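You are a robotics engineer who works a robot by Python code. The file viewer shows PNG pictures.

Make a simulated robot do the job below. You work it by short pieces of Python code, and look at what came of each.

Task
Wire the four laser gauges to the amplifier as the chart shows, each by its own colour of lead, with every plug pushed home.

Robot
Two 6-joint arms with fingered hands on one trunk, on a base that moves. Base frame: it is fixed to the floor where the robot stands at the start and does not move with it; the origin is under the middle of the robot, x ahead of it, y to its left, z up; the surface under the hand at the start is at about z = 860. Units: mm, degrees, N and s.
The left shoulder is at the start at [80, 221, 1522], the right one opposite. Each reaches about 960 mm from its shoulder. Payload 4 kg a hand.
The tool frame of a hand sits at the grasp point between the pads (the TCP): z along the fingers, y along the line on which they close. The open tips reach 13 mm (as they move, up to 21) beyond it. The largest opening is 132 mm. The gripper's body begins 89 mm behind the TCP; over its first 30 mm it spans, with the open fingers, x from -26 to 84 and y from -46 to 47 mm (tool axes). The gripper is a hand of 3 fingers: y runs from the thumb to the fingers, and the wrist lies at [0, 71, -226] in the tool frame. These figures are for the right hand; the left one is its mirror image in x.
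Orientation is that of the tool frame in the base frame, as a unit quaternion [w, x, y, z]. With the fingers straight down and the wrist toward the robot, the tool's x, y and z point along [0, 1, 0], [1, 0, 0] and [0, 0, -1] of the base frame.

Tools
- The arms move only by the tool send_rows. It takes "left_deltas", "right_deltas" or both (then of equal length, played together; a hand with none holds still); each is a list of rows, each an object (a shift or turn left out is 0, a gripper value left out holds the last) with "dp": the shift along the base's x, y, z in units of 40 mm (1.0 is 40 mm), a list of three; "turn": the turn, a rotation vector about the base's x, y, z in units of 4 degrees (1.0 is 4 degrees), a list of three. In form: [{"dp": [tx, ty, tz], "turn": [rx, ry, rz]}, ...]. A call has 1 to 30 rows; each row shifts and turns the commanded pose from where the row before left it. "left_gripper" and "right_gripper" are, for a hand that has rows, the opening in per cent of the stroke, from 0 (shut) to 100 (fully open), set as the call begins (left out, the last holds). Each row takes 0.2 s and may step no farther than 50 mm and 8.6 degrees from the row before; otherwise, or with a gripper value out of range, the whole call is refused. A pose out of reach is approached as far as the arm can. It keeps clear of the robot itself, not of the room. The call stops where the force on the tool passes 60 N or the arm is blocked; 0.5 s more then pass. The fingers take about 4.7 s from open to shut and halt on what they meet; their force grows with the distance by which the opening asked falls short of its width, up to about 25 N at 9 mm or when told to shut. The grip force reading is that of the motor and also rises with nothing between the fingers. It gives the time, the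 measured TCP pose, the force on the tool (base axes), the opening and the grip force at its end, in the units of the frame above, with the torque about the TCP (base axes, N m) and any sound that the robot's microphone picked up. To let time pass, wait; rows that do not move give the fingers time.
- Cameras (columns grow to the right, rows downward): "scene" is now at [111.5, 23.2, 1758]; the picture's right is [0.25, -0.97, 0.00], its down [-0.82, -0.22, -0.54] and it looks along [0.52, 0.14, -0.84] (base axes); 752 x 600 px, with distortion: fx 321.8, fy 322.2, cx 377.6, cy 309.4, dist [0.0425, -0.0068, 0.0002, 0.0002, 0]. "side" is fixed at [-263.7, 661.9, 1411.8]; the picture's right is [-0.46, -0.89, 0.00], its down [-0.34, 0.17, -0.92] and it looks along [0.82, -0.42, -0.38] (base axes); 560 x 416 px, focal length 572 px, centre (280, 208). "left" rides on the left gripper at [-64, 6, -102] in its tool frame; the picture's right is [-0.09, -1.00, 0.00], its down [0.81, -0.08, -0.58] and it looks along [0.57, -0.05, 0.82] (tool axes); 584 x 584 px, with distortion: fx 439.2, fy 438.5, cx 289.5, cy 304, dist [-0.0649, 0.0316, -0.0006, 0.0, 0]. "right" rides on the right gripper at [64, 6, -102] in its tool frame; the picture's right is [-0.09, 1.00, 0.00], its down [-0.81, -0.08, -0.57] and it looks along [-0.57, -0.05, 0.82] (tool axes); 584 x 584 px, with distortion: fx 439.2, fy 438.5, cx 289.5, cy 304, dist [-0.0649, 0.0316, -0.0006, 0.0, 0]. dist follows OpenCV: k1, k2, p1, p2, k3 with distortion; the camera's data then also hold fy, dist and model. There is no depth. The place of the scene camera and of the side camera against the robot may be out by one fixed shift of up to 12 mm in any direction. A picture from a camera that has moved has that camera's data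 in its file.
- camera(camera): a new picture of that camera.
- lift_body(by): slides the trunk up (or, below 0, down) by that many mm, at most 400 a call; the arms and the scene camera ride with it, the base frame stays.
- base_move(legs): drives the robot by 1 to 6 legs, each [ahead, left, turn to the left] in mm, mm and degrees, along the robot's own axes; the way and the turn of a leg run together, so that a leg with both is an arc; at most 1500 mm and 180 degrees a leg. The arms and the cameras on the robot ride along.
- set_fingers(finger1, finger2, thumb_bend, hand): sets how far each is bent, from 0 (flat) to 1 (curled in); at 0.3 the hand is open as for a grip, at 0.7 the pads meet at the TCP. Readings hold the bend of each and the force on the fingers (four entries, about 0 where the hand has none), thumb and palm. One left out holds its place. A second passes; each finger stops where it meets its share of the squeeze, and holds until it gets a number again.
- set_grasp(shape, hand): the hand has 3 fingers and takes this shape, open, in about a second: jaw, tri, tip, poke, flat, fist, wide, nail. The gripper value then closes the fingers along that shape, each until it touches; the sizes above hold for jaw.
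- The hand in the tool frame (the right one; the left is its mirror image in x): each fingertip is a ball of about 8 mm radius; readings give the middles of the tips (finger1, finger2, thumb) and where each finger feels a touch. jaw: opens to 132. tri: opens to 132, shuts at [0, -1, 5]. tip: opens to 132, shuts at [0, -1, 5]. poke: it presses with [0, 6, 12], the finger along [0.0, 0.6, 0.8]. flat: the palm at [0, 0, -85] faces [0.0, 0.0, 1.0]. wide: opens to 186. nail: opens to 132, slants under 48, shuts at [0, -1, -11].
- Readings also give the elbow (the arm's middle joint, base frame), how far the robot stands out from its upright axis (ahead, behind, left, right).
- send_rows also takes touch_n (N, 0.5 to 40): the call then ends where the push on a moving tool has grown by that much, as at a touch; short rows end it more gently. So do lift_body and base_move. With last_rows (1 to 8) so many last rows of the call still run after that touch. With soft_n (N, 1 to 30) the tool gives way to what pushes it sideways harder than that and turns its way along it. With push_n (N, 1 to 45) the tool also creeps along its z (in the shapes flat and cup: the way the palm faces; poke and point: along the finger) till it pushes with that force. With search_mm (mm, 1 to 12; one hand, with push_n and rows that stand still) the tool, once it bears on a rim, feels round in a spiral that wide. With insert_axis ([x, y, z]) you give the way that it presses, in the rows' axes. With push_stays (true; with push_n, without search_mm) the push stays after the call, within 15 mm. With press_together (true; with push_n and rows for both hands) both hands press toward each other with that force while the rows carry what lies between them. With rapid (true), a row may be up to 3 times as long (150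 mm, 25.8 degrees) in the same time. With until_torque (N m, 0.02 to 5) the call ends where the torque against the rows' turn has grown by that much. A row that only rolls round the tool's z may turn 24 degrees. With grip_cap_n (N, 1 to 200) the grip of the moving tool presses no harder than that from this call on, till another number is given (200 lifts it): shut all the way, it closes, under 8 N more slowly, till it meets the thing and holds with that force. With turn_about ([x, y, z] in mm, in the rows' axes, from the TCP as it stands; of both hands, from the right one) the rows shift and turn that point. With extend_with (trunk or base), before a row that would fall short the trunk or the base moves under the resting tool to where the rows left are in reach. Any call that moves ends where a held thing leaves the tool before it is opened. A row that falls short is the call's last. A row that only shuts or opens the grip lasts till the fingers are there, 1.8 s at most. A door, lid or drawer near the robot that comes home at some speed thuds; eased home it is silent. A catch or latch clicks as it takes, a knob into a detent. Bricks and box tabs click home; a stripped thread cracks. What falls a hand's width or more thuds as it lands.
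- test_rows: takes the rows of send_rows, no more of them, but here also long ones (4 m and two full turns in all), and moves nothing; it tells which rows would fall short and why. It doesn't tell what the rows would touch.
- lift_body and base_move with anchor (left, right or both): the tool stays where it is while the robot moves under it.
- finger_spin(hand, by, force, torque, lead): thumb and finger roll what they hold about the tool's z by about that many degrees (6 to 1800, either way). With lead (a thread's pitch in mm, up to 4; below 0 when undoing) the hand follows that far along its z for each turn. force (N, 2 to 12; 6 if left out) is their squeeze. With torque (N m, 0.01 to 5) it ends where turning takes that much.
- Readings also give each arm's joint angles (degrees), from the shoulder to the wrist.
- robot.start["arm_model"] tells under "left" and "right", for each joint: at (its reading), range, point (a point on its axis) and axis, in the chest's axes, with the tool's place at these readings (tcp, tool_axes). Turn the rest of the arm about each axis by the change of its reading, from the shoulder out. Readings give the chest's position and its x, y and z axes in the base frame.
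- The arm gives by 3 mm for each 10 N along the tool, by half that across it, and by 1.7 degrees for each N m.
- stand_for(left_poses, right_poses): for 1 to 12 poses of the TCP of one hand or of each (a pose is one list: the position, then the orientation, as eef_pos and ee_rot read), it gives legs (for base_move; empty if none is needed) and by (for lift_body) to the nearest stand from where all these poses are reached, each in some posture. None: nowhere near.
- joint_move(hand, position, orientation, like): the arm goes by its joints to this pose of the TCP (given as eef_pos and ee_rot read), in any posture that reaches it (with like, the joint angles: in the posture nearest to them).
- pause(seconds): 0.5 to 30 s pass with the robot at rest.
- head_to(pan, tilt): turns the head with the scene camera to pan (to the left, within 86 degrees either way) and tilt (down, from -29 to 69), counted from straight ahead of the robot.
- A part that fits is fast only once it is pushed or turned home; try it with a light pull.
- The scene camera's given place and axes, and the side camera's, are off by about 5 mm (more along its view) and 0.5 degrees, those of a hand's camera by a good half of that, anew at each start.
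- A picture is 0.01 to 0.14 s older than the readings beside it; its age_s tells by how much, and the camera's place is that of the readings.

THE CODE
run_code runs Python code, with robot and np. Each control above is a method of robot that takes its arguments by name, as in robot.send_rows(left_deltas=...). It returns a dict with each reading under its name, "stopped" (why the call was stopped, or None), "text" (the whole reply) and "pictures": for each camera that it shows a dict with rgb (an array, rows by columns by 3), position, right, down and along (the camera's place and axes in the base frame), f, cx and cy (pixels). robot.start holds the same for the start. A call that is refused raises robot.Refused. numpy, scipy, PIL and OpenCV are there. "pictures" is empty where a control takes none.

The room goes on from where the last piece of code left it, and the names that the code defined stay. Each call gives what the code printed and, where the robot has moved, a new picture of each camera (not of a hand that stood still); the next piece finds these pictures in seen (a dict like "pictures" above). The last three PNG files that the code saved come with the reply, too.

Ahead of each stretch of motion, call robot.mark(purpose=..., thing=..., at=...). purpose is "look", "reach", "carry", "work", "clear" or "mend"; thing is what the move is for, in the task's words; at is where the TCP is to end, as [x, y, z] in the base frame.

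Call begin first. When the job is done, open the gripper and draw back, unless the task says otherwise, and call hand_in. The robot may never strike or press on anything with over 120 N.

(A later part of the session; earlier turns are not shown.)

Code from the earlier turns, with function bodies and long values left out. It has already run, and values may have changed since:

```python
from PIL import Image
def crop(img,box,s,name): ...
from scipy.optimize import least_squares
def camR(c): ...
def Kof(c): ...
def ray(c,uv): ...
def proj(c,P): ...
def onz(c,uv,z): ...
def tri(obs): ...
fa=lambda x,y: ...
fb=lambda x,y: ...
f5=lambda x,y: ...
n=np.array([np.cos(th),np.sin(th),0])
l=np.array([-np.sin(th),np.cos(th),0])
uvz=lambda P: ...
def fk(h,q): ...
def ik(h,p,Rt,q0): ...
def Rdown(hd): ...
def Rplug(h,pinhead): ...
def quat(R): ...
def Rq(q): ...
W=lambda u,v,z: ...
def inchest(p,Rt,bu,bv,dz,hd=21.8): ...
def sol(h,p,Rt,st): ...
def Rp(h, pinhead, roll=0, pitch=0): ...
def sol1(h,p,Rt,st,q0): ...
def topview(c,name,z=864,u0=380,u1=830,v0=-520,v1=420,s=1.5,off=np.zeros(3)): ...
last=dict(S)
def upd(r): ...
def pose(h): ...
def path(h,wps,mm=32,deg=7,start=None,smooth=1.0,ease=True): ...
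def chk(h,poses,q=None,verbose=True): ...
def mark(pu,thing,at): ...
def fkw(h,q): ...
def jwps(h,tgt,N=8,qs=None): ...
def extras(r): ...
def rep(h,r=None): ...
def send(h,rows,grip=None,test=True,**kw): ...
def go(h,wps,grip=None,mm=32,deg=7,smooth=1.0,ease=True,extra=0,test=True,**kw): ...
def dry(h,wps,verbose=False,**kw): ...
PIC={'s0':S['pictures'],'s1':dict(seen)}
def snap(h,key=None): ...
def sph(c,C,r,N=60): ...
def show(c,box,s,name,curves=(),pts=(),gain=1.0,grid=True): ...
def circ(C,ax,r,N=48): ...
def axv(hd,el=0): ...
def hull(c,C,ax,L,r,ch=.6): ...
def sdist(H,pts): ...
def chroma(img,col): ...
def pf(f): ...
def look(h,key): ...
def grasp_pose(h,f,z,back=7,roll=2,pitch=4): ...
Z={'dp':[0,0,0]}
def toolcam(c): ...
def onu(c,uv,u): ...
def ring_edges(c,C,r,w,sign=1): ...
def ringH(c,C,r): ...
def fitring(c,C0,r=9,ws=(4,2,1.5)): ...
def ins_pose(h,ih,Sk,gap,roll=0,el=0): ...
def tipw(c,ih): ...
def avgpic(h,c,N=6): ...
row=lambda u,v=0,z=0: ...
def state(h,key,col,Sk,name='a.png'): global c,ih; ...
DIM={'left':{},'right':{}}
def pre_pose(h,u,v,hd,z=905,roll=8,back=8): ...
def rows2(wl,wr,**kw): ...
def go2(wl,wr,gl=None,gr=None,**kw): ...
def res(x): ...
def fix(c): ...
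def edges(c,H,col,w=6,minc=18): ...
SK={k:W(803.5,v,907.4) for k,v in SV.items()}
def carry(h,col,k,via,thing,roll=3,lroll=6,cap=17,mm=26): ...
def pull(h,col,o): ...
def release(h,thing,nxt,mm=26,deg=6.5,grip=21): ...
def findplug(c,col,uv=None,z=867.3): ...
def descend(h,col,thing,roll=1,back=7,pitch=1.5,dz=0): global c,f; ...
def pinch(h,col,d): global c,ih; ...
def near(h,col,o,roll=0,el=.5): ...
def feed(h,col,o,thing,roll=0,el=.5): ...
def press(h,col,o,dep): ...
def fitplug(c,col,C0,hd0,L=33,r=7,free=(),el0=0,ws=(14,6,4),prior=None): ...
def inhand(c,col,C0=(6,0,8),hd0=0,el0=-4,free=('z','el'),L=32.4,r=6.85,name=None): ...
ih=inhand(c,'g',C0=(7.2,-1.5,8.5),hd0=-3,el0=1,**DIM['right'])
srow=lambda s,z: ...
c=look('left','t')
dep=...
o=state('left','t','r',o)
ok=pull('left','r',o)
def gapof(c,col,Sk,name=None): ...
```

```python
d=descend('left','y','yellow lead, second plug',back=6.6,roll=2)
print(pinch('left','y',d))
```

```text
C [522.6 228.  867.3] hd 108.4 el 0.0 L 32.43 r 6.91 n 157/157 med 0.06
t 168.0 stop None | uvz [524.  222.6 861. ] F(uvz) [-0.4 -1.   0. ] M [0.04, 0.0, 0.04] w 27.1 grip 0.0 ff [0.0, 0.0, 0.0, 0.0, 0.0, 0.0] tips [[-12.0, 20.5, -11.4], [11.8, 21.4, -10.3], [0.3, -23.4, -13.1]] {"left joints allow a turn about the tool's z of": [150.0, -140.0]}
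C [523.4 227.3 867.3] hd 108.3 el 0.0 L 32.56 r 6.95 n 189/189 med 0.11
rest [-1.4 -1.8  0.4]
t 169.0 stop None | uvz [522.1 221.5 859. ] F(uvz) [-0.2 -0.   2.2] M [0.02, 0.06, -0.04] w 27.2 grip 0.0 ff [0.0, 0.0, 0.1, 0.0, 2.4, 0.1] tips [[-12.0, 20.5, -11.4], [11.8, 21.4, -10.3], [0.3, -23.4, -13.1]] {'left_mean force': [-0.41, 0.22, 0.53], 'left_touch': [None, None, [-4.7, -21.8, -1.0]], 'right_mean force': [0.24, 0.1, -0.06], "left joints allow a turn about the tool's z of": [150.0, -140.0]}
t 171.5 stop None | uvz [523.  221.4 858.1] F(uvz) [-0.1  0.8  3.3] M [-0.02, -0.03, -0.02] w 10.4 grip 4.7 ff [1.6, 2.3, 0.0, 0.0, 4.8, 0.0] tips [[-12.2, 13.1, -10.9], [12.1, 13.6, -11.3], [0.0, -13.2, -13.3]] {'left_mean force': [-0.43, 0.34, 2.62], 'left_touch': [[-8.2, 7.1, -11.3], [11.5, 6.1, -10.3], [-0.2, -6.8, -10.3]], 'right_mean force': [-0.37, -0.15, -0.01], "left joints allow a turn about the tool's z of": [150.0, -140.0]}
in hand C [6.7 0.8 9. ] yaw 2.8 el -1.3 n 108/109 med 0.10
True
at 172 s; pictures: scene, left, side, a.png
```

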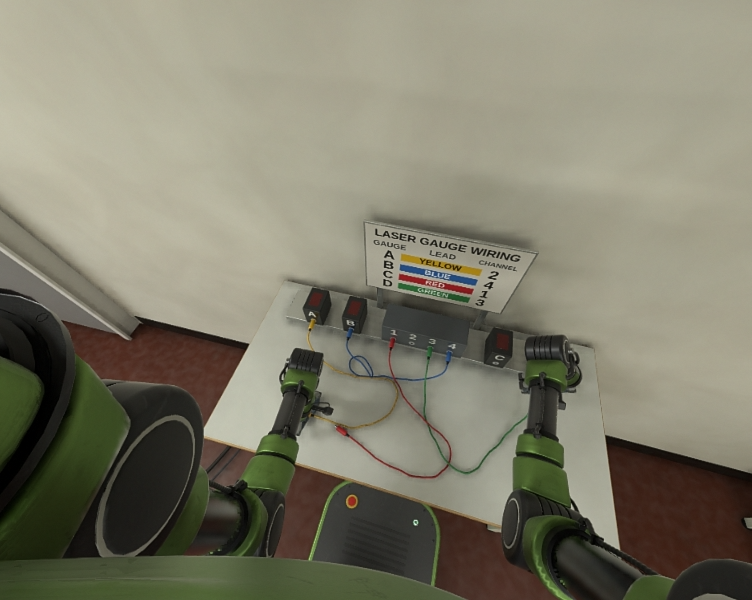

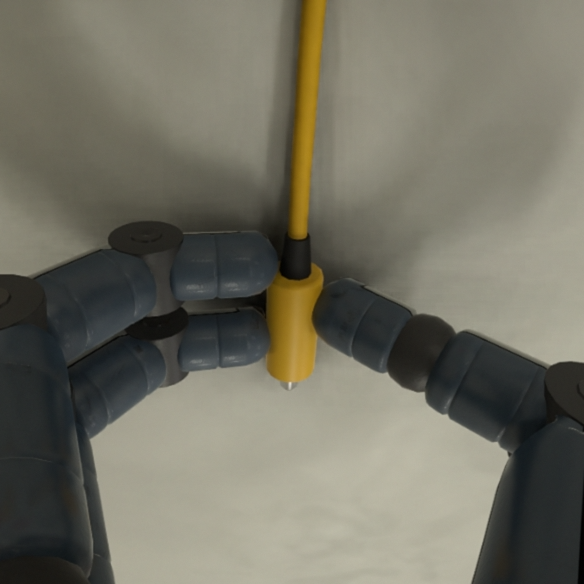

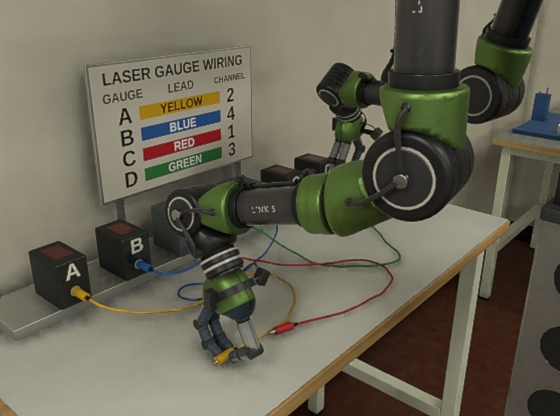

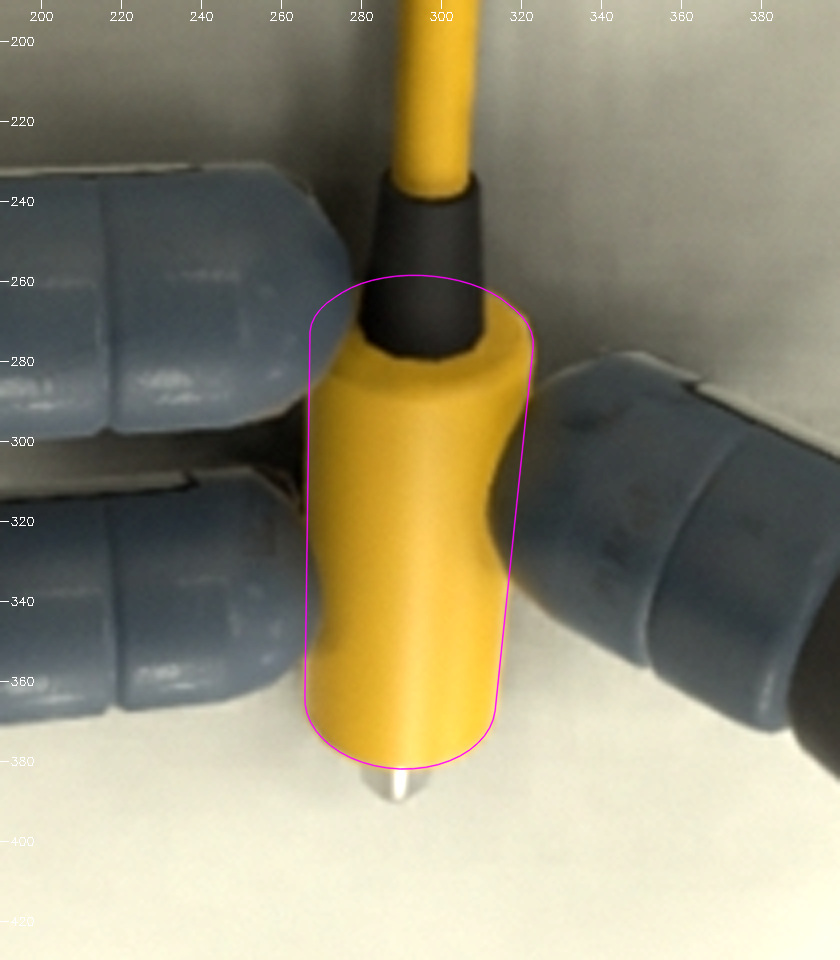

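```python
DIM['left']=dict(L=32.45,r=6.9)
o=carry('left','y','2',[(W(578,172,925),Rp('left',82,17)),(W(625,35,955),Rp('left',45,10)),(W(690,-22,935),Rp('left',22,3))],'yellow plug to channel 2',roll=2,lroll=8,cap=12)
```

```text
22 [-27.2  35.5   0.   30.2 -34.7 -84.  -55.4]
t 176.5 stop None | uvz [742.6 -28.1 900.1] F(uvz) [ 0.1 -0.3 -0.3] M [0.02, 0.01, -0.04] w 9.4 grip 7.8 ff [3.3, 3.8, 0.1, 0.1, 7.3, 0.0] tips [[-10.8, 11.9, -10.5], [12.3, 12.5, -11.1], [0.0, -13.2, -13.3]] {'left_touch': [[-8.4, 6.7, -11.1], [10.8, 5.7, -9.6], [0.4, -7.2, -10.5]], "left joints allow a turn about the tool's z of": [100.0, -240.0]}
in hand C [7.1 1.  8.3] yaw 3.6 el -0.8 n 97/97 med 0.14
pin tip [774.7 -25.8 909. ] yaw 0.9 el 0.4
ring [805.7 -23.6 906. ] 72 0.08 off [30.9  2.1 -3. ]
at 177 s; pictures: scene, left, side, a.png
```

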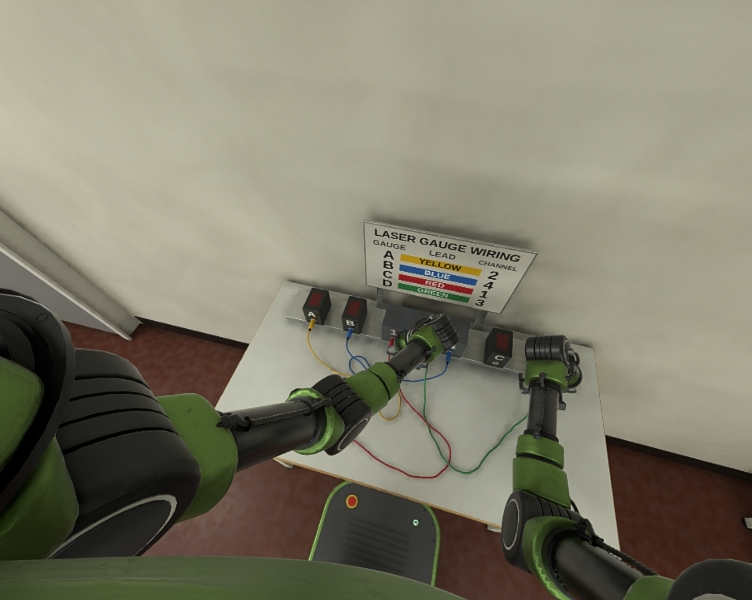

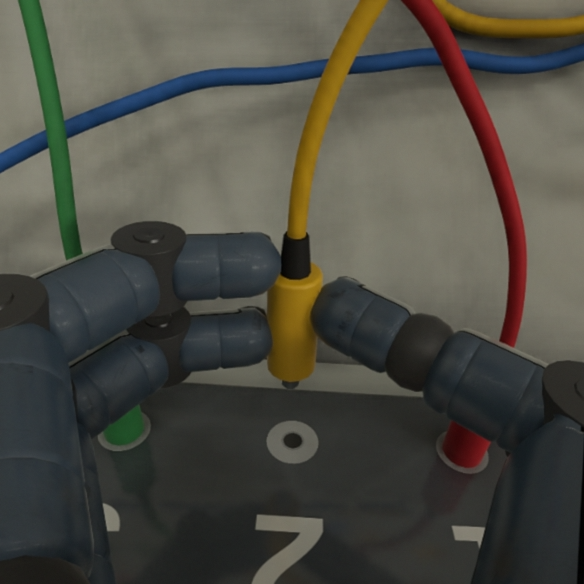

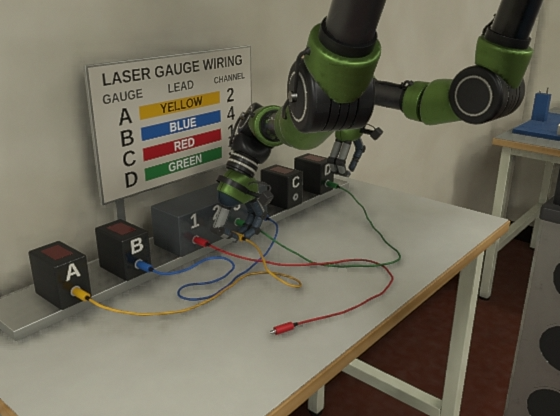

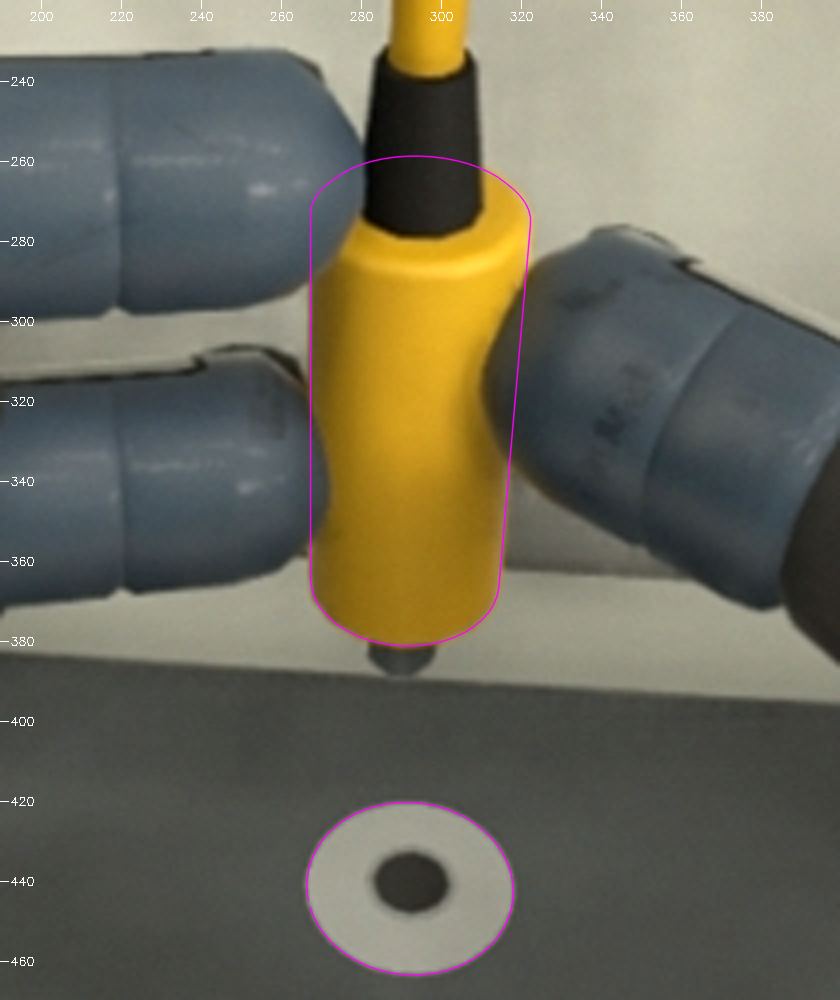

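```python
def press(h,col,o,dep):
    a=c['R']@ih['at'];F=max(0,-np.array(last[h+'_force'])@n);D=10-dep+(15-F)/1.7;N=int(np.ceil(D/1.6))
    cv=np.clip(22*(a@l),-1.2,1.2);cz=np.clip(22*a[2],-1.2,1.2)
    r=send(h,[row(D/N,cv/3,cz/3)]*3+[row(D/N)]*(N-3),touch_n=22,grip=0,grip_cap_n=18)
    o=state(h,'t',col,o);dep=(tipw(c,ih)-o)@n;print('depth',round(dep,1),'heard',r.get('heard'));return o,dep,r
o=near('left','y',o,roll=2,el=.5)
o,dep=feed('left','y',o,'yellow plug into channel 2',roll=2,el=.5)
if dep>2.5: o,dep,r=press('left','y',o,dep)
```

```text
pin tip [774.7 -25.8 909. ] yaw 0.9 el 0.4
t 178.0 stop None | uvz [765.5 -25.  896.7] F(uvz) [0.  0.6 0. ] M [-0.02, -0.02, -0.01] w 9.4 grip 7.8 ff [3.3, 3.7, 0.1, 0.0, 7.1, 0.0] tips [[-10.8, 11.9, -10.5], [12.3, 12.5, -11.1], [0.0, -13.2, -13.3]] {'left_touch': [[-8.0, 7.0, -11.6], [10.9, 5.9, -10.1], [-0.1, -7.6, -10.8]], "left joints allow a turn about the tool's z of": [100.0, -40.0]}
in hand C [6.8 0.9 8.6] yaw 3.6 el -0.8 n 97/97 med 0.11
pin tip [797.6 -24.  906.2] yaw 0.1 el 0.5
ring [803.9 -24.1 906.3] 61 0.05 off [ 6.3 -0.   0.1]
pin tip [797.6 -24.  906.2] yaw 0.1 el 0.5
t 179.9 stop stopped in row 6 (left hand): the force on the tool changed by as much as was asked; the commanded pose now lies on the row's line, as far along as the tool got | uvz [776.5 -24.6 897.1] F(uvz) [-1.9  0.2  0.6] M [0.0, -0.05, -0.02] w 9.3 grip 12.2 ff [5.0, 5.2, 0.0, 0.0, 9.1, 0.0] tips [[-12.0, 12.7, -12.2], [12.3, 12.5, -11.1], [0.0, -13.2, -13.3]] {'left_touch': [[-8.7, 7.3, -10.1], [10.7, 5.6, -9.9], [0.0, -5.5, -10.8]], "left joints allow a turn about the tool's z of": [100.0, -30.0], 'stopped in row 6 (left hand)': "the force on the tool changed by as much as was asked; the commanded pose now lies on the row's line, as far along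 as the tool got"}
in hand C [6.7 0.6 9. ] yaw 2.8 el 1.8 n 99/99 med 0.17
pin tip [807.6 -24.  908.2] yaw -0.7 el 3.2
ring [803.8 -24.1 907.4] 44 0.06 off [-3.8 -0.2 -0.7]
pin tip [807.6 -24.  908.2] yaw -0.7 el 3.2
depth 3.8
t 182.2 stop None | uvz [782.7 -24.3 897.1] F(uvz) [-15.   -0.3   1.1] M [0.05, -0.12, 0.0] w 8.7 grip 17.9 ff [10.6, 6.9, 0.1, 0.0, 15.0, 0.0] tips [[-12.0, 12.7, -12.2], [12.3, 12.5, -11.1], [0.2, -11.6, -13.7]] {'left_touch': [[-9.5, 7.1, -9.8], [11.0, 6.1, -9.8], [-0.6, -5.4, -11.5]], "left joints allow a turn about the tool's z of": [100.0, -10.0], 'heard': 'snap'}
in hand C [5.8 0.7 8.8] yaw 3.8 el 0.4 n 93/93 med 0.10
pin tip [813.6 -23.6 906.8] yaw 0.1 el 1.4
ring [804.5 -23.7 906. ] 40 0.08 off [-9.1 -0.1 -0.8]
pin tip [813.6 -23.6 906.8] yaw 0.1 el 1.4
depth 9.1 heard snap
at 182 s; pictures: scene, left, side, a.png
```

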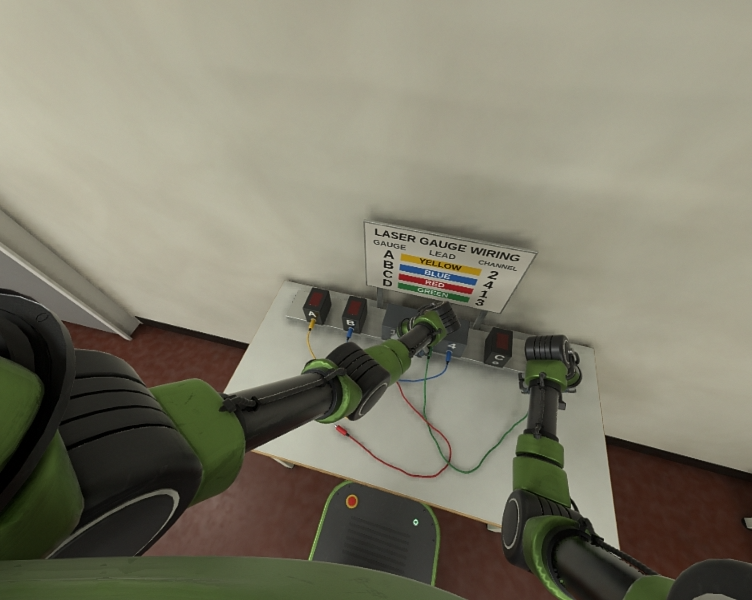

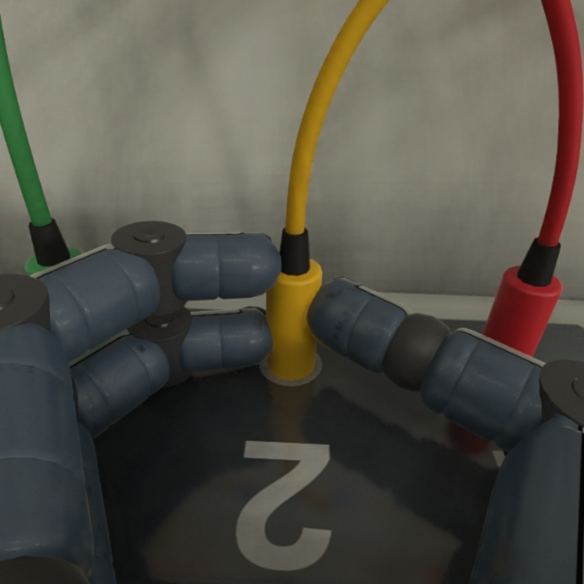

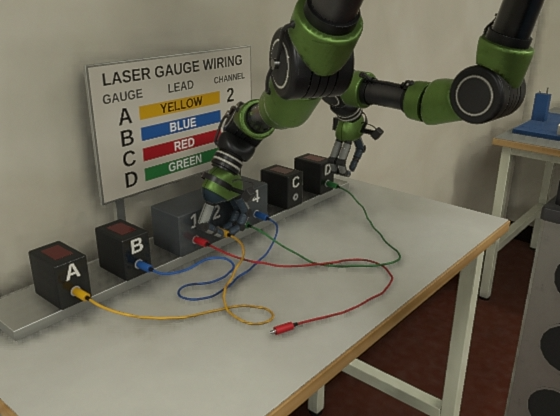

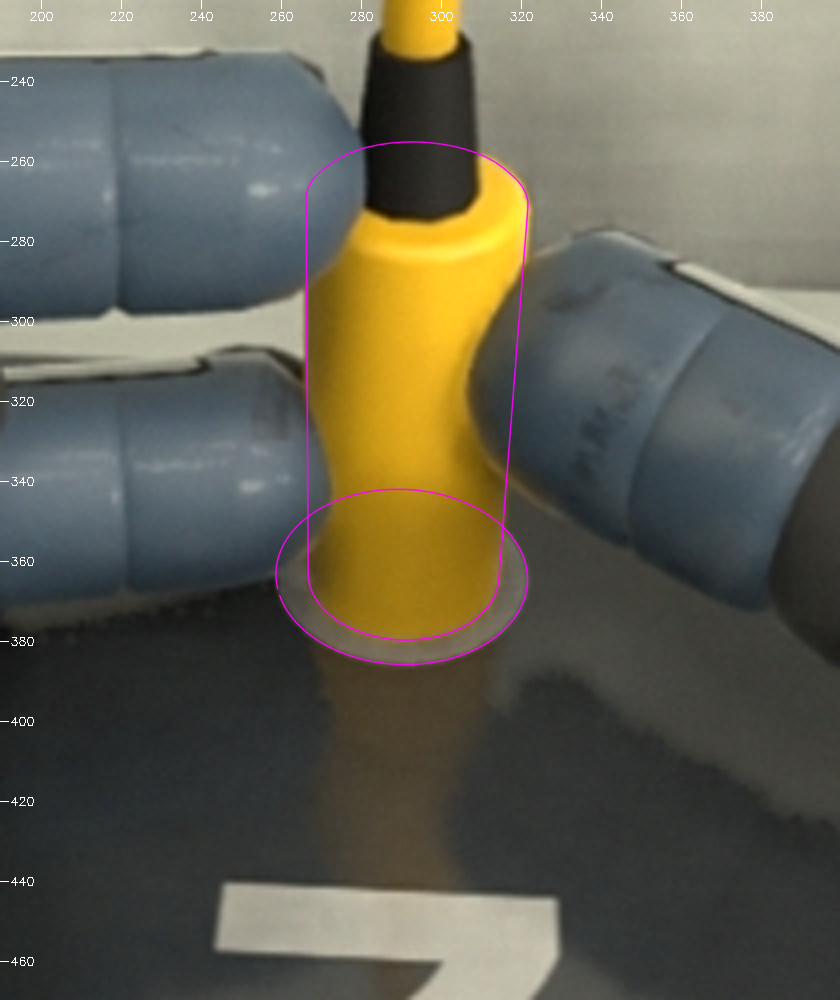

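```python
gapof(c,'y',o)
ok=pull('left','y',o)
gapof(c,'y',o)
if ok:
    nx=[(W(735,-10,965),Rp('left',22,1,1))]
    w=release('left','yellow plug in channel 2',nx,grip=18)
    mark('clear','yellow plug in channel 2',W(690,330,1010));go('left',w,mm=24)
    c=look('left','V2')
    for k,col in (('1','r'),('2','y'),('3','g')):
        try: gapof(c,col,SK[k])
        except Exception as e: print(k,e)
    Image.fromarray(c['rgb']).save('b.png')
    go('left',[(W(722,178,975),Rp('left',24,0,1))],mm=36)
    c=look('left','VB');gapof(c,'b',SK['B'],'c.png')
```

```text
y ring [804.5 -23.7 906. ] 40 gap -0.82 yaw -0.3 el 2.3 92 med 0.26
t 183.9 stop None | uvz [780.7 -24.  900. ] F(uvz) [ 7.1 -0.8 -2.8] M [-0.03, 0.05, -0.02] w 8.8 grip 18.3 ff [6.9, 6.5, 0.0, 0.1, 12.6, 0.1] tips [[-12.0, 12.7, -12.2], [12.3, 12.5, -11.1], [0.2, -11.6, -13.7]] {'left_touch': [[-7.3, 7.2, -7.9], [11.1, 5.8, -8.6], [0.0, -5.9, -10.6]], "left joints allow a turn about the tool's z of": [100.0, -20.0]}
in hand C [7.5 0.8 7.8] yaw 3.7 el -1.6 n 92/92 med 0.13
pin tip [813.6 -23.6 907.5] yaw -0.0 el -0.2
ring [804.1 -23.8 907.2] 38 0.07 off [-9.5 -0.2 -0.3]
pin tip [813.6 -23.6 907.5] yaw -0.0 el -0.2
PULL 7.1 depth 9.5 None
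y ring [804.1 -23.8 907.2] 38 gap -0.94 yaw -0.4 el 0.7 92 med 0.25
t 186.4 stop None | uvz [780.8 -24.  900.2] F(uvz) [ 0.4  0.1 -0.7] M [0.02, -0.04, 0.01] w 23.7 grip 0.1 ff [0.0, 0.1, 0.1, 0.1, 0.0, 0.1] tips [[-12.5, 19.1, -10.8], [12.0, 19.8, -11.4], [0.2, -21.4, -12.0]] {'left_mean force': [0.4, 0.13, -0.11], 'right_mean force': [-0.03, -0.01, -0.08], "left joints allow a turn about the tool's z of": [100.0, -20.0]}
t 187.9 stop None | uvz [730.7 -11.4 964.6] F(uvz) [-0.3 -0.4 -0.4] M [-0.03, -0.04, -0.01] w 23.7 grip 0.1 ff [0.0, 0.0, 0.0, 0.0, 0.1, 0.0] tips [[-12.5, 19.1, -10.8], [12.0, 19.8, -11.4], [0.2, -21.4, -12.0]] {"left joints allow a turn about the tool's z of": [100.0, -20.0]}
r ring [800.6  34.9 910.4] 20 gap -4.58 yaw -17.3 el 22.6 10 med 0.07
y ring [804.  -24.3 906.8] 9 gap -0.38 yaw 0.7 el -0.0 76 med 0.14
3 too many indices for array: array is 1-dimensional, but 2 were indexed
t 189.7 stop None | uvz [719.3 180.8 974.4] F(uvz) [-0.6 -0.1 -0.4] M [0.0, 0.03, -0.04] w 23.7 grip 0.0 ff [0.1, 0.1, 0.0, 0.1, 0.0, 0.1] tips [[-12.5, 19.1, -10.8], [12.0, 19.8, -11.4], [0.2, -21.4, -12.0]] {"left joints allow a turn about the tool's z of": [80.0, -30.0]}
b ring [802.2 176.6 907.4] 41 gap 0.37 yaw 1.7 el -0.7 107 med 0.12
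at 190 s; pictures: scene, left, side, a.png, b.png, c.png
```

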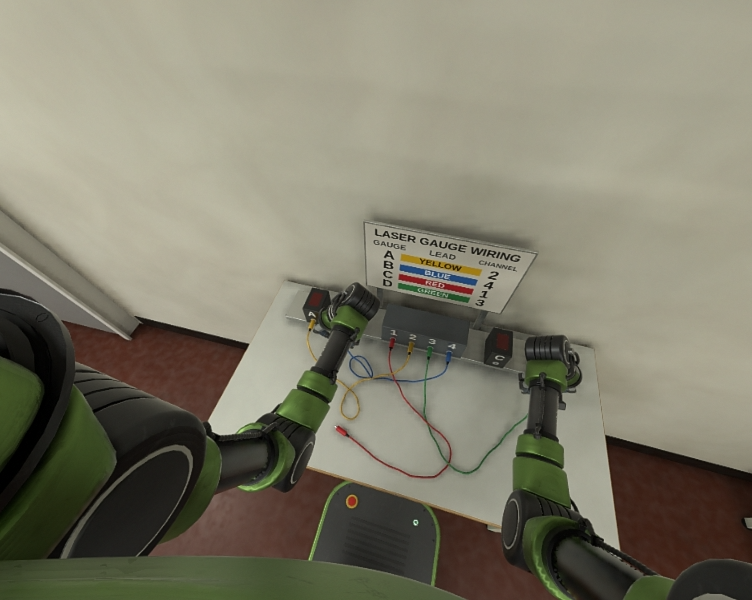

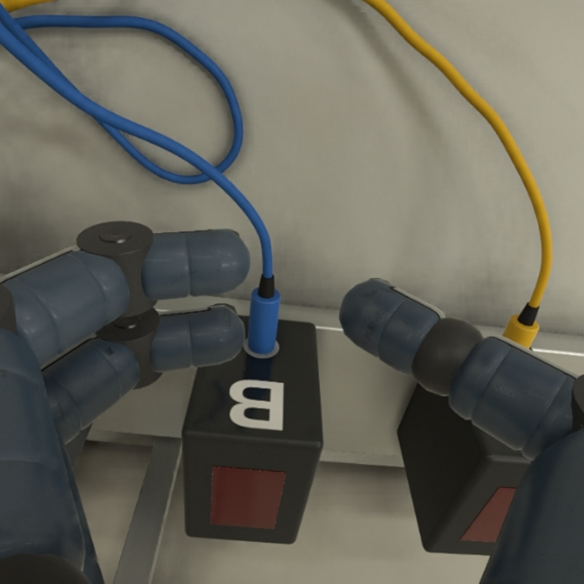

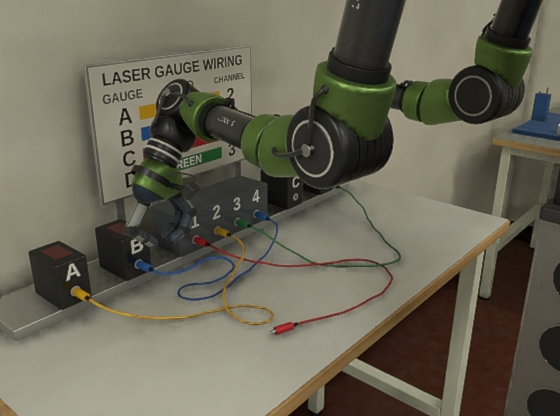

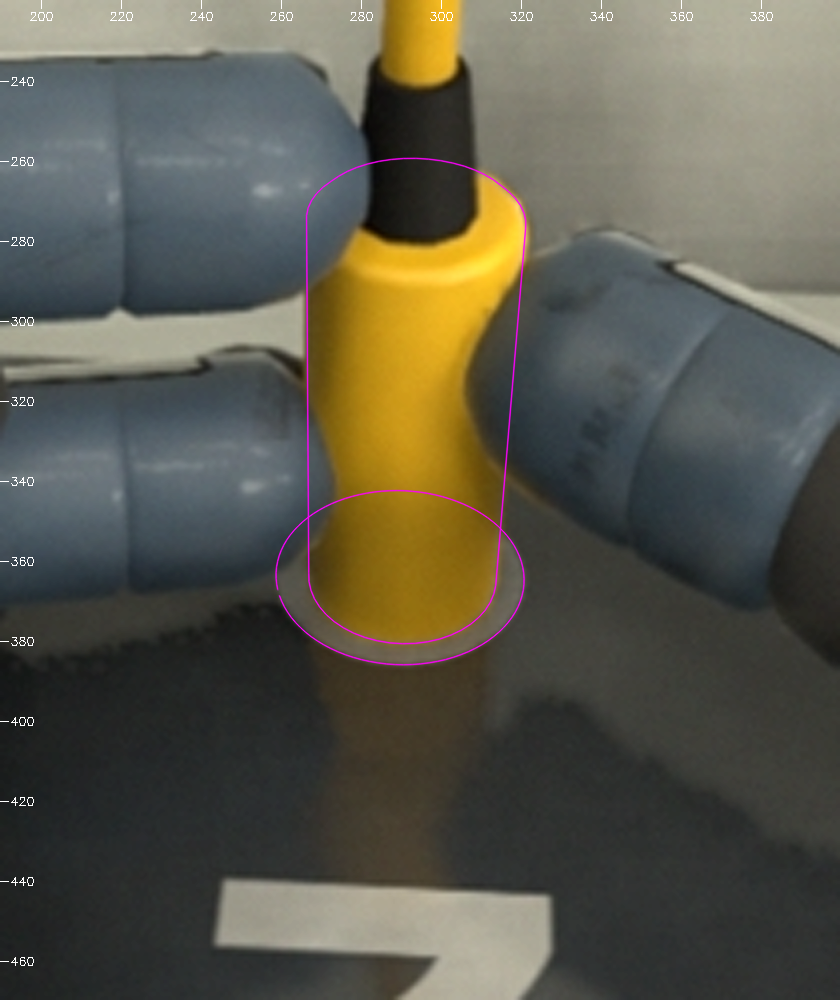

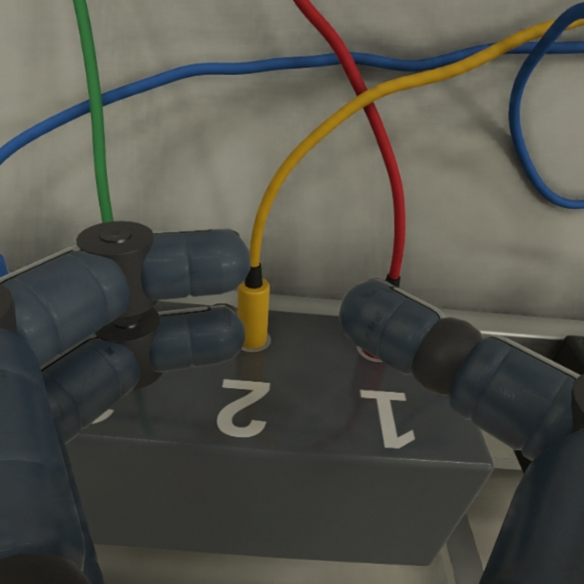

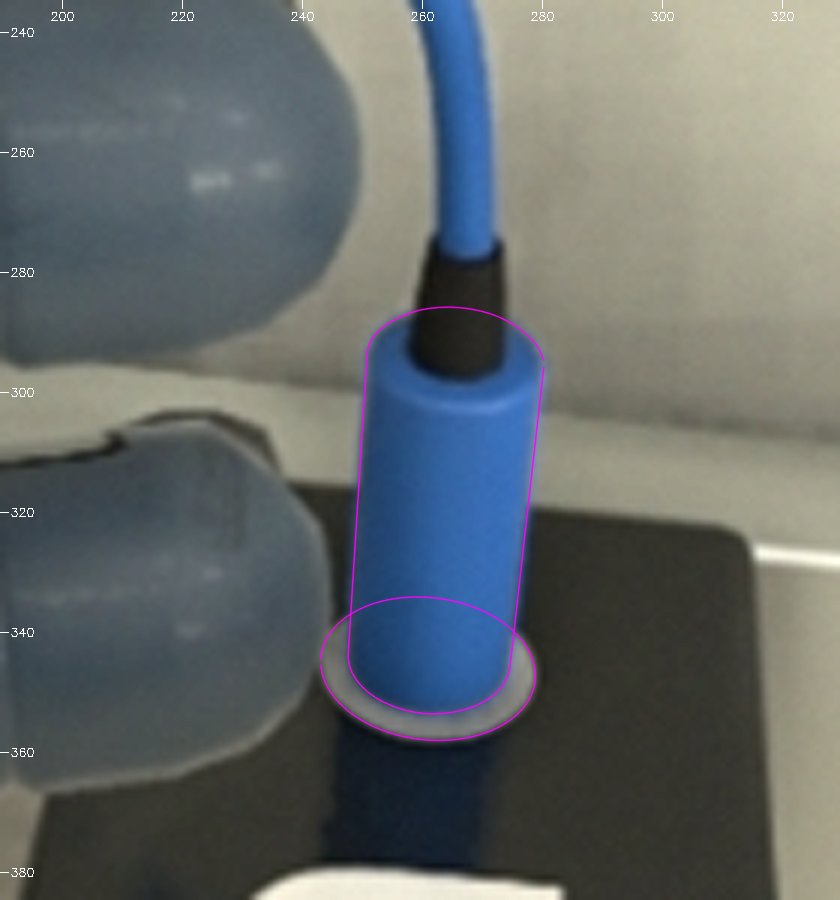

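```python
def regrip_pose(h,Sk):
    F=toolcam(c)[1];i={'Ct':F@np.array([7.2,.6 if h=='left' else -.8,8.6]),'at':F@axv(2.5 if h=='left' else -2.5,-1)}
    return ins_pose(h,i,Sk,-9,roll=0,el=0)
def seated(h,col,Sk):
    # the seated plug's front face, from its outline
    g=fitplug(c,col,Sk-n*16.2,21.8,L=32.4,r=6.87,ws=(10,5,3));pf(g);return g['C']+n*16.2
Sb=seated('left','b',SK['B']);g=regrip_pose('left',Sb)
mark('reach','blue plug in gauge B',g[0])
go('left',[(g[0]+W(-12,0,40),g[1]),(g[0]+W(-4,0,17),g[1])],mm=22,grip=21)
c=look('left','t');Sb=seated('left','b',SK['B']);g=regrip_pose('left',Sb)
go('left',[g],mm=9,touch_n=6)
c=look('left','t');DIM['left']=dict(L=32.4,r=6.85);ih=inhand(c,'b',C0=(7,0,8.5),el0=0,name='a.png',**DIM['left'])
```

```text
C [785.8 176.1 907.4] hd 23.3 el 0.0 L 32.40 r 6.87 n 105/105 med 0.12
t 191.5 stop None | uvz [776.3 176.3 916.1] F(uvz) [-0.5  0.1 -0.3] M [-0.01, -0.01, 0.0] w 27.5 grip 0.1 ff [0.0, 0.0, 0.1, 0.0, 0.0, 0.0] tips [[-12.3, 21.9, -11.3], [11.8, 22.0, -10.6], [0.4, -22.8, -12.1]] {"left joints allow a turn about the tool's z of": [80.0, -270.0]}
C [786.3 176.2 907.4] hd 23.1 el 0.0 L 32.40 r 6.87 n 170/170 med 0.20
t 192.9 stop None | uvz [780.4 173.2 898.8] F(uvz) [-0.1 -0.4  0.2] M [0.01, -0.01, 0.0] w 27.5 grip 0.1 ff [0.1, 0.1, 0.0, 0.0, 0.0, 0.0] tips [[-12.3, 21.9, -11.3], [11.8, 22.0, -10.6], [0.4, -22.8, -12.1]] {"left joints allow a turn about the tool's z of": [80.0, -270.0]}
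in hand C [5.8 1.1 8.7] yaw 4.0 el -1.5 n 190/190 med 0.09
at 193 s; pictures: scene, left, side, a.png
```

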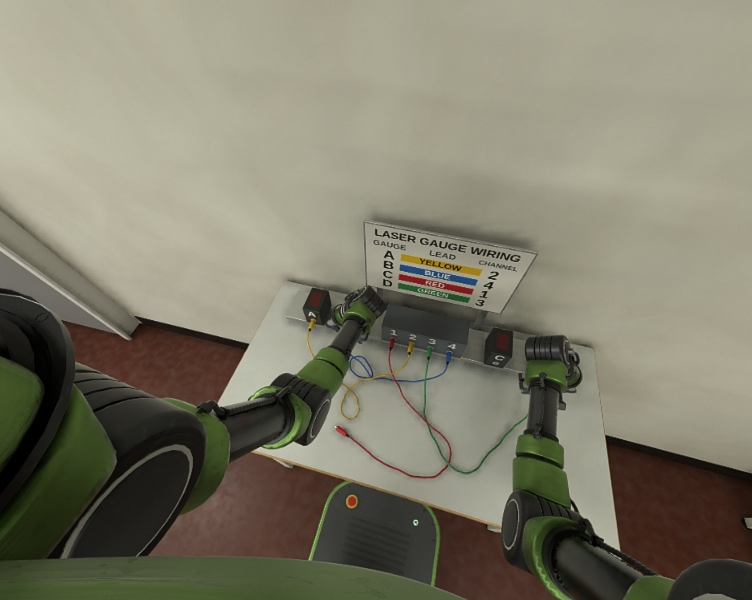

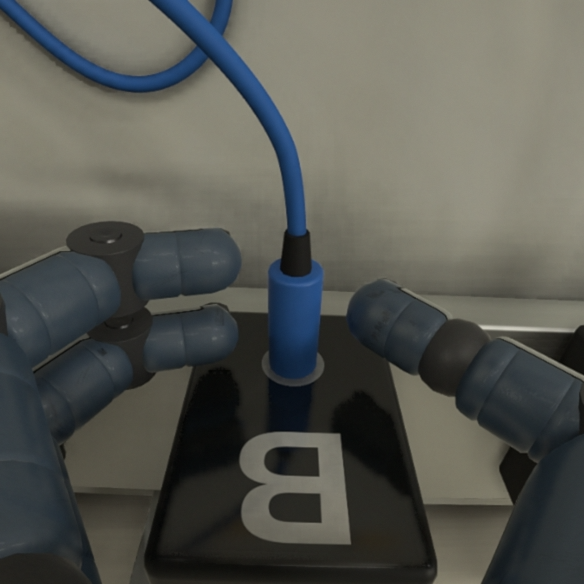

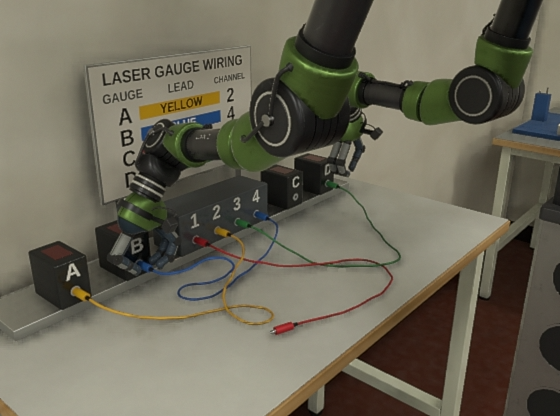

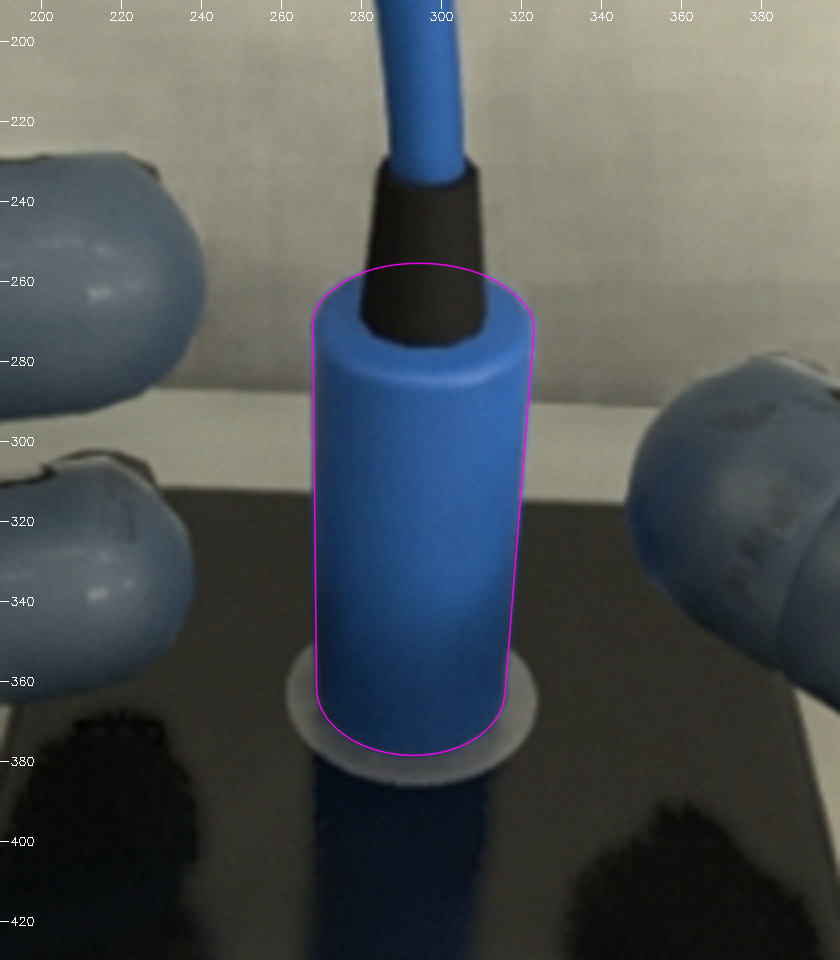

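```python
gapof(c,'b',SK['B'])
mark('work','blue plug into gauge B',c['tcp'])
send('left',[row(-1.6,.2),Z,Z],grip=0,grip_cap_n=12,test=False)
if last['left_width']>12: send('left',[Z]*2,test=False)
o=state('left','t','b',SK['B']);gapof(c,'b',o)
r=send('left',[row(1.6,.15)]*6,touch_n=20,grip=0,grip_cap_n=18)
o=state('left','t','b',o);gapof(c,'b',o)
```

```text
b ring [802.7 175.3 907.4] 49 gap 0.02 yaw 1.7 el 0.0 190 med 0.13
t 194.2 stop None | uvz [779.  174.4 899.1] F(uvz) [-2.3 -0.7 -0.5] M [0.03, 0.0, -0.04] w 9.3 grip 8.6 ff [2.2, 3.0, 0.0, 0.0, 4.3, 0.1] tips [[-12.3, 12.4, -10.6], [11.8, 11.9, -10.9], [-0.1, -13.2, -12.9]] {'left_mean force': [-0.1, -0.08, 0.29], 'left_touch': [[-6.4, 6.7, -9.9], [11.3, 5.5, -8.8], [-0.9, -6.8, -10.4]], 'right_mean force': [0.11, 0.1, 0.06], "left joints allow a turn about the tool's z of": [80.0, -270.0]}
in hand C [8.1 0.8 8.3] yaw 4.2 el -0.5 n 98/98 med 0.11
pin tip [812.1 176.1 907.3] yaw 1.6 el 0.5
ring [802.6 175.8 907.6] 42 0.09 off [-9.4 -0.3  0.2]
b ring [802.6 175.8 907.6] 42 gap 0.00 yaw 1.7 el -0.1 98 med 0.20
t 195.8 stop None | uvz [780.  174.6 898.8] F(uvz) [-13.2  -1.4   1.8] M [0.07, -0.14, -0.08] w 8.6 grip 18.0 ff [10.9, 9.5, 0.0, 0.1, 13.8, 0.0] tips [[-12.3, 10.7, -11.2], [11.8, 11.9, -10.9], [-0.2, -12.1, -13.9]] {'left_touch': [[-8.4, 6.5, -8.6], [11.4, 8.0, -10.5], [-0.1, -6.0, -10.9]], "left joints allow a turn about the tool's z of": [80.0, -270.0]}
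in hand C [7.  0.2 9.6] yaw 4.5 el 0.2 n 92/92 med 0.10
pin tip [812.1 176.4 908.6] yaw 1.9 el 1.1
ring [802.3 176.1 908.5] 42 0.07 off [-9.8 -0.3 -0.1]
b ring [802.3 176.1 908.5] 42 gap -0.65 yaw 1.9 el 0.9 92 med 0.13
at 196 s; pictures: scene, left, side, a.png
```

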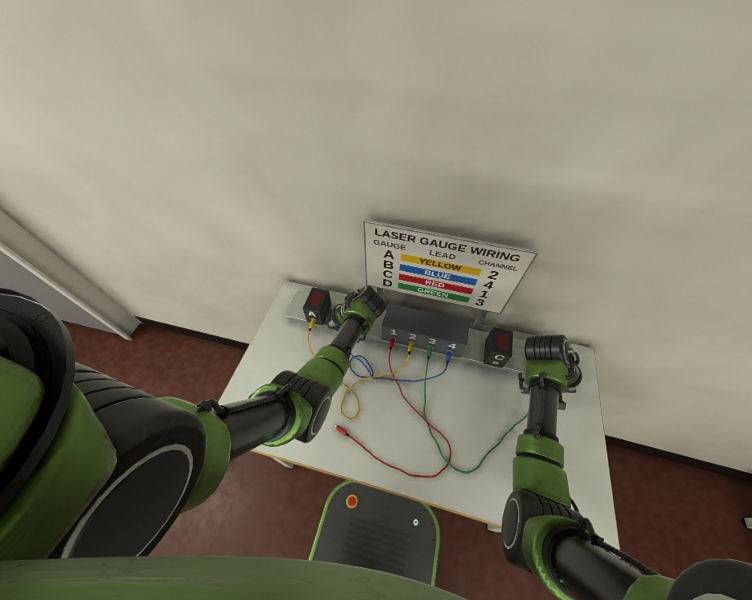

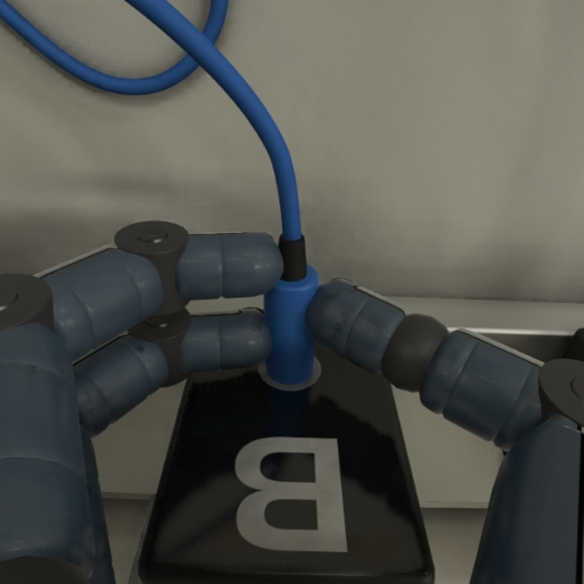

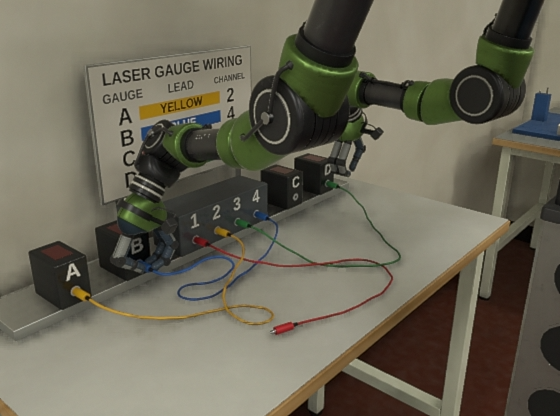

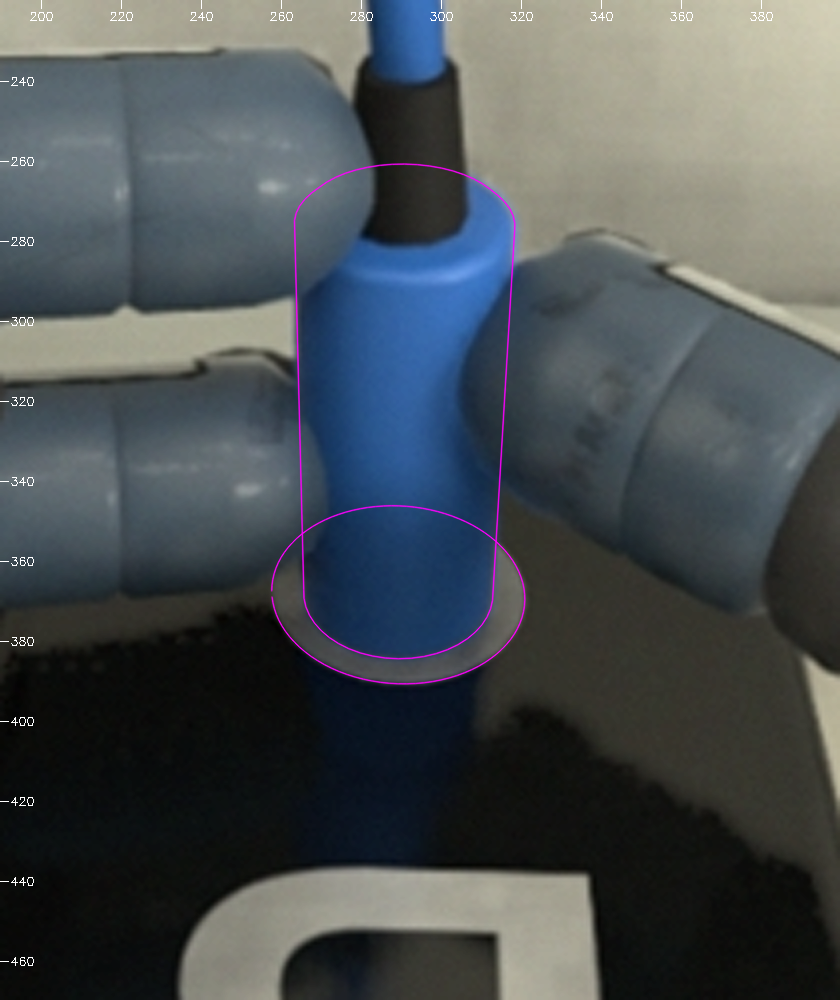

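```python
def pull(h,col,o):
    F=-np.array(last[h+'_force'])@n;D=(F+3.3)/1.85
    r=send(h,[row(-(D-2.4)/3)]*3+[row(-.8)]*3,touch_n=float(F+5))
    o=state(h,'t',col,o);dep=(tipw(c,ih)-o)@n;Fp=np.array(r[h+'_force'])@n
    print('PULL',round(Fp,1),'depth',round(dep,1),r.get('heard'));gapof(c,col,o);return dep>8.5 and (Fp>1.2 or bool(r['stopped']))
ok=pull('left','b',o)
if ok:
    nx=[(W(745,200,960),Rp('left',22,0,1)),(W(705,300,985),Rp('left',24,2,1))]
    w=release('left','blue plug in gauge B',nx)
    PL=W(655,410,1020);mark('clear','blue plug in gauge B',PL);go('left',w,mm=28)
    c=look('left','VA')
    go('left',[(PL,Rp('left',28,4,1))],mm=36)
    mark('reach','red lead, second plug',W(502,107,859))
    go('right',[(W(675,-165,965),Rp('right',33,4,1))],mm=36)
    cA=c;c=look('right','V4')
    for cc,k,col,nm in ((cA,'A','y','a.png'),(c,'4','b','b.png'),(c,'3','g','c.png')):
        try: gapof(cc,col,SK[k],nm)
        except Exception as e: print(k,e)
```

```text
t 197.2 stop None | uvz [779.7 174.5 899.2] F(uvz) [-2.1 -1.2 -0.2] M [0.04, -0.03, -0.05] w 8.6 grip 17.9 ff [8.6, 8.4, 0.0, 0.0, 14.0, 0.0] tips [[-12.3, 10.7, -11.2], [11.8, 11.9, -10.9], [-0.2, -12.1, -13.9]] {'left_touch': [[-7.0, 7.2, -7.6], [10.9, 7.1, -10.1], [-0.5, -6.4, -11.3]], "left joints allow a turn about the tool's z of": [80.0, -270.0]}
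in hand C [7.6 0.4 9.2] yaw 4.5 el -0.4 n 91/91 med 0.09
pin tip [812.5 175.9 908.8] yaw 1.9 el 0.8
ring [802.4 175.5 909. ] 41 0.08 off [-10.1  -0.3   0.2]
pin tip [812.5 175.9 908.8] yaw 1.9 el 0.8
PULL -2.1 depth 10.1 None
b ring [802.5 175.6 908.9] 40 gap -0.70 yaw 1.9 el 0.1 92 med 0.15
at 197 s; pictures: scene, side, a.png
```

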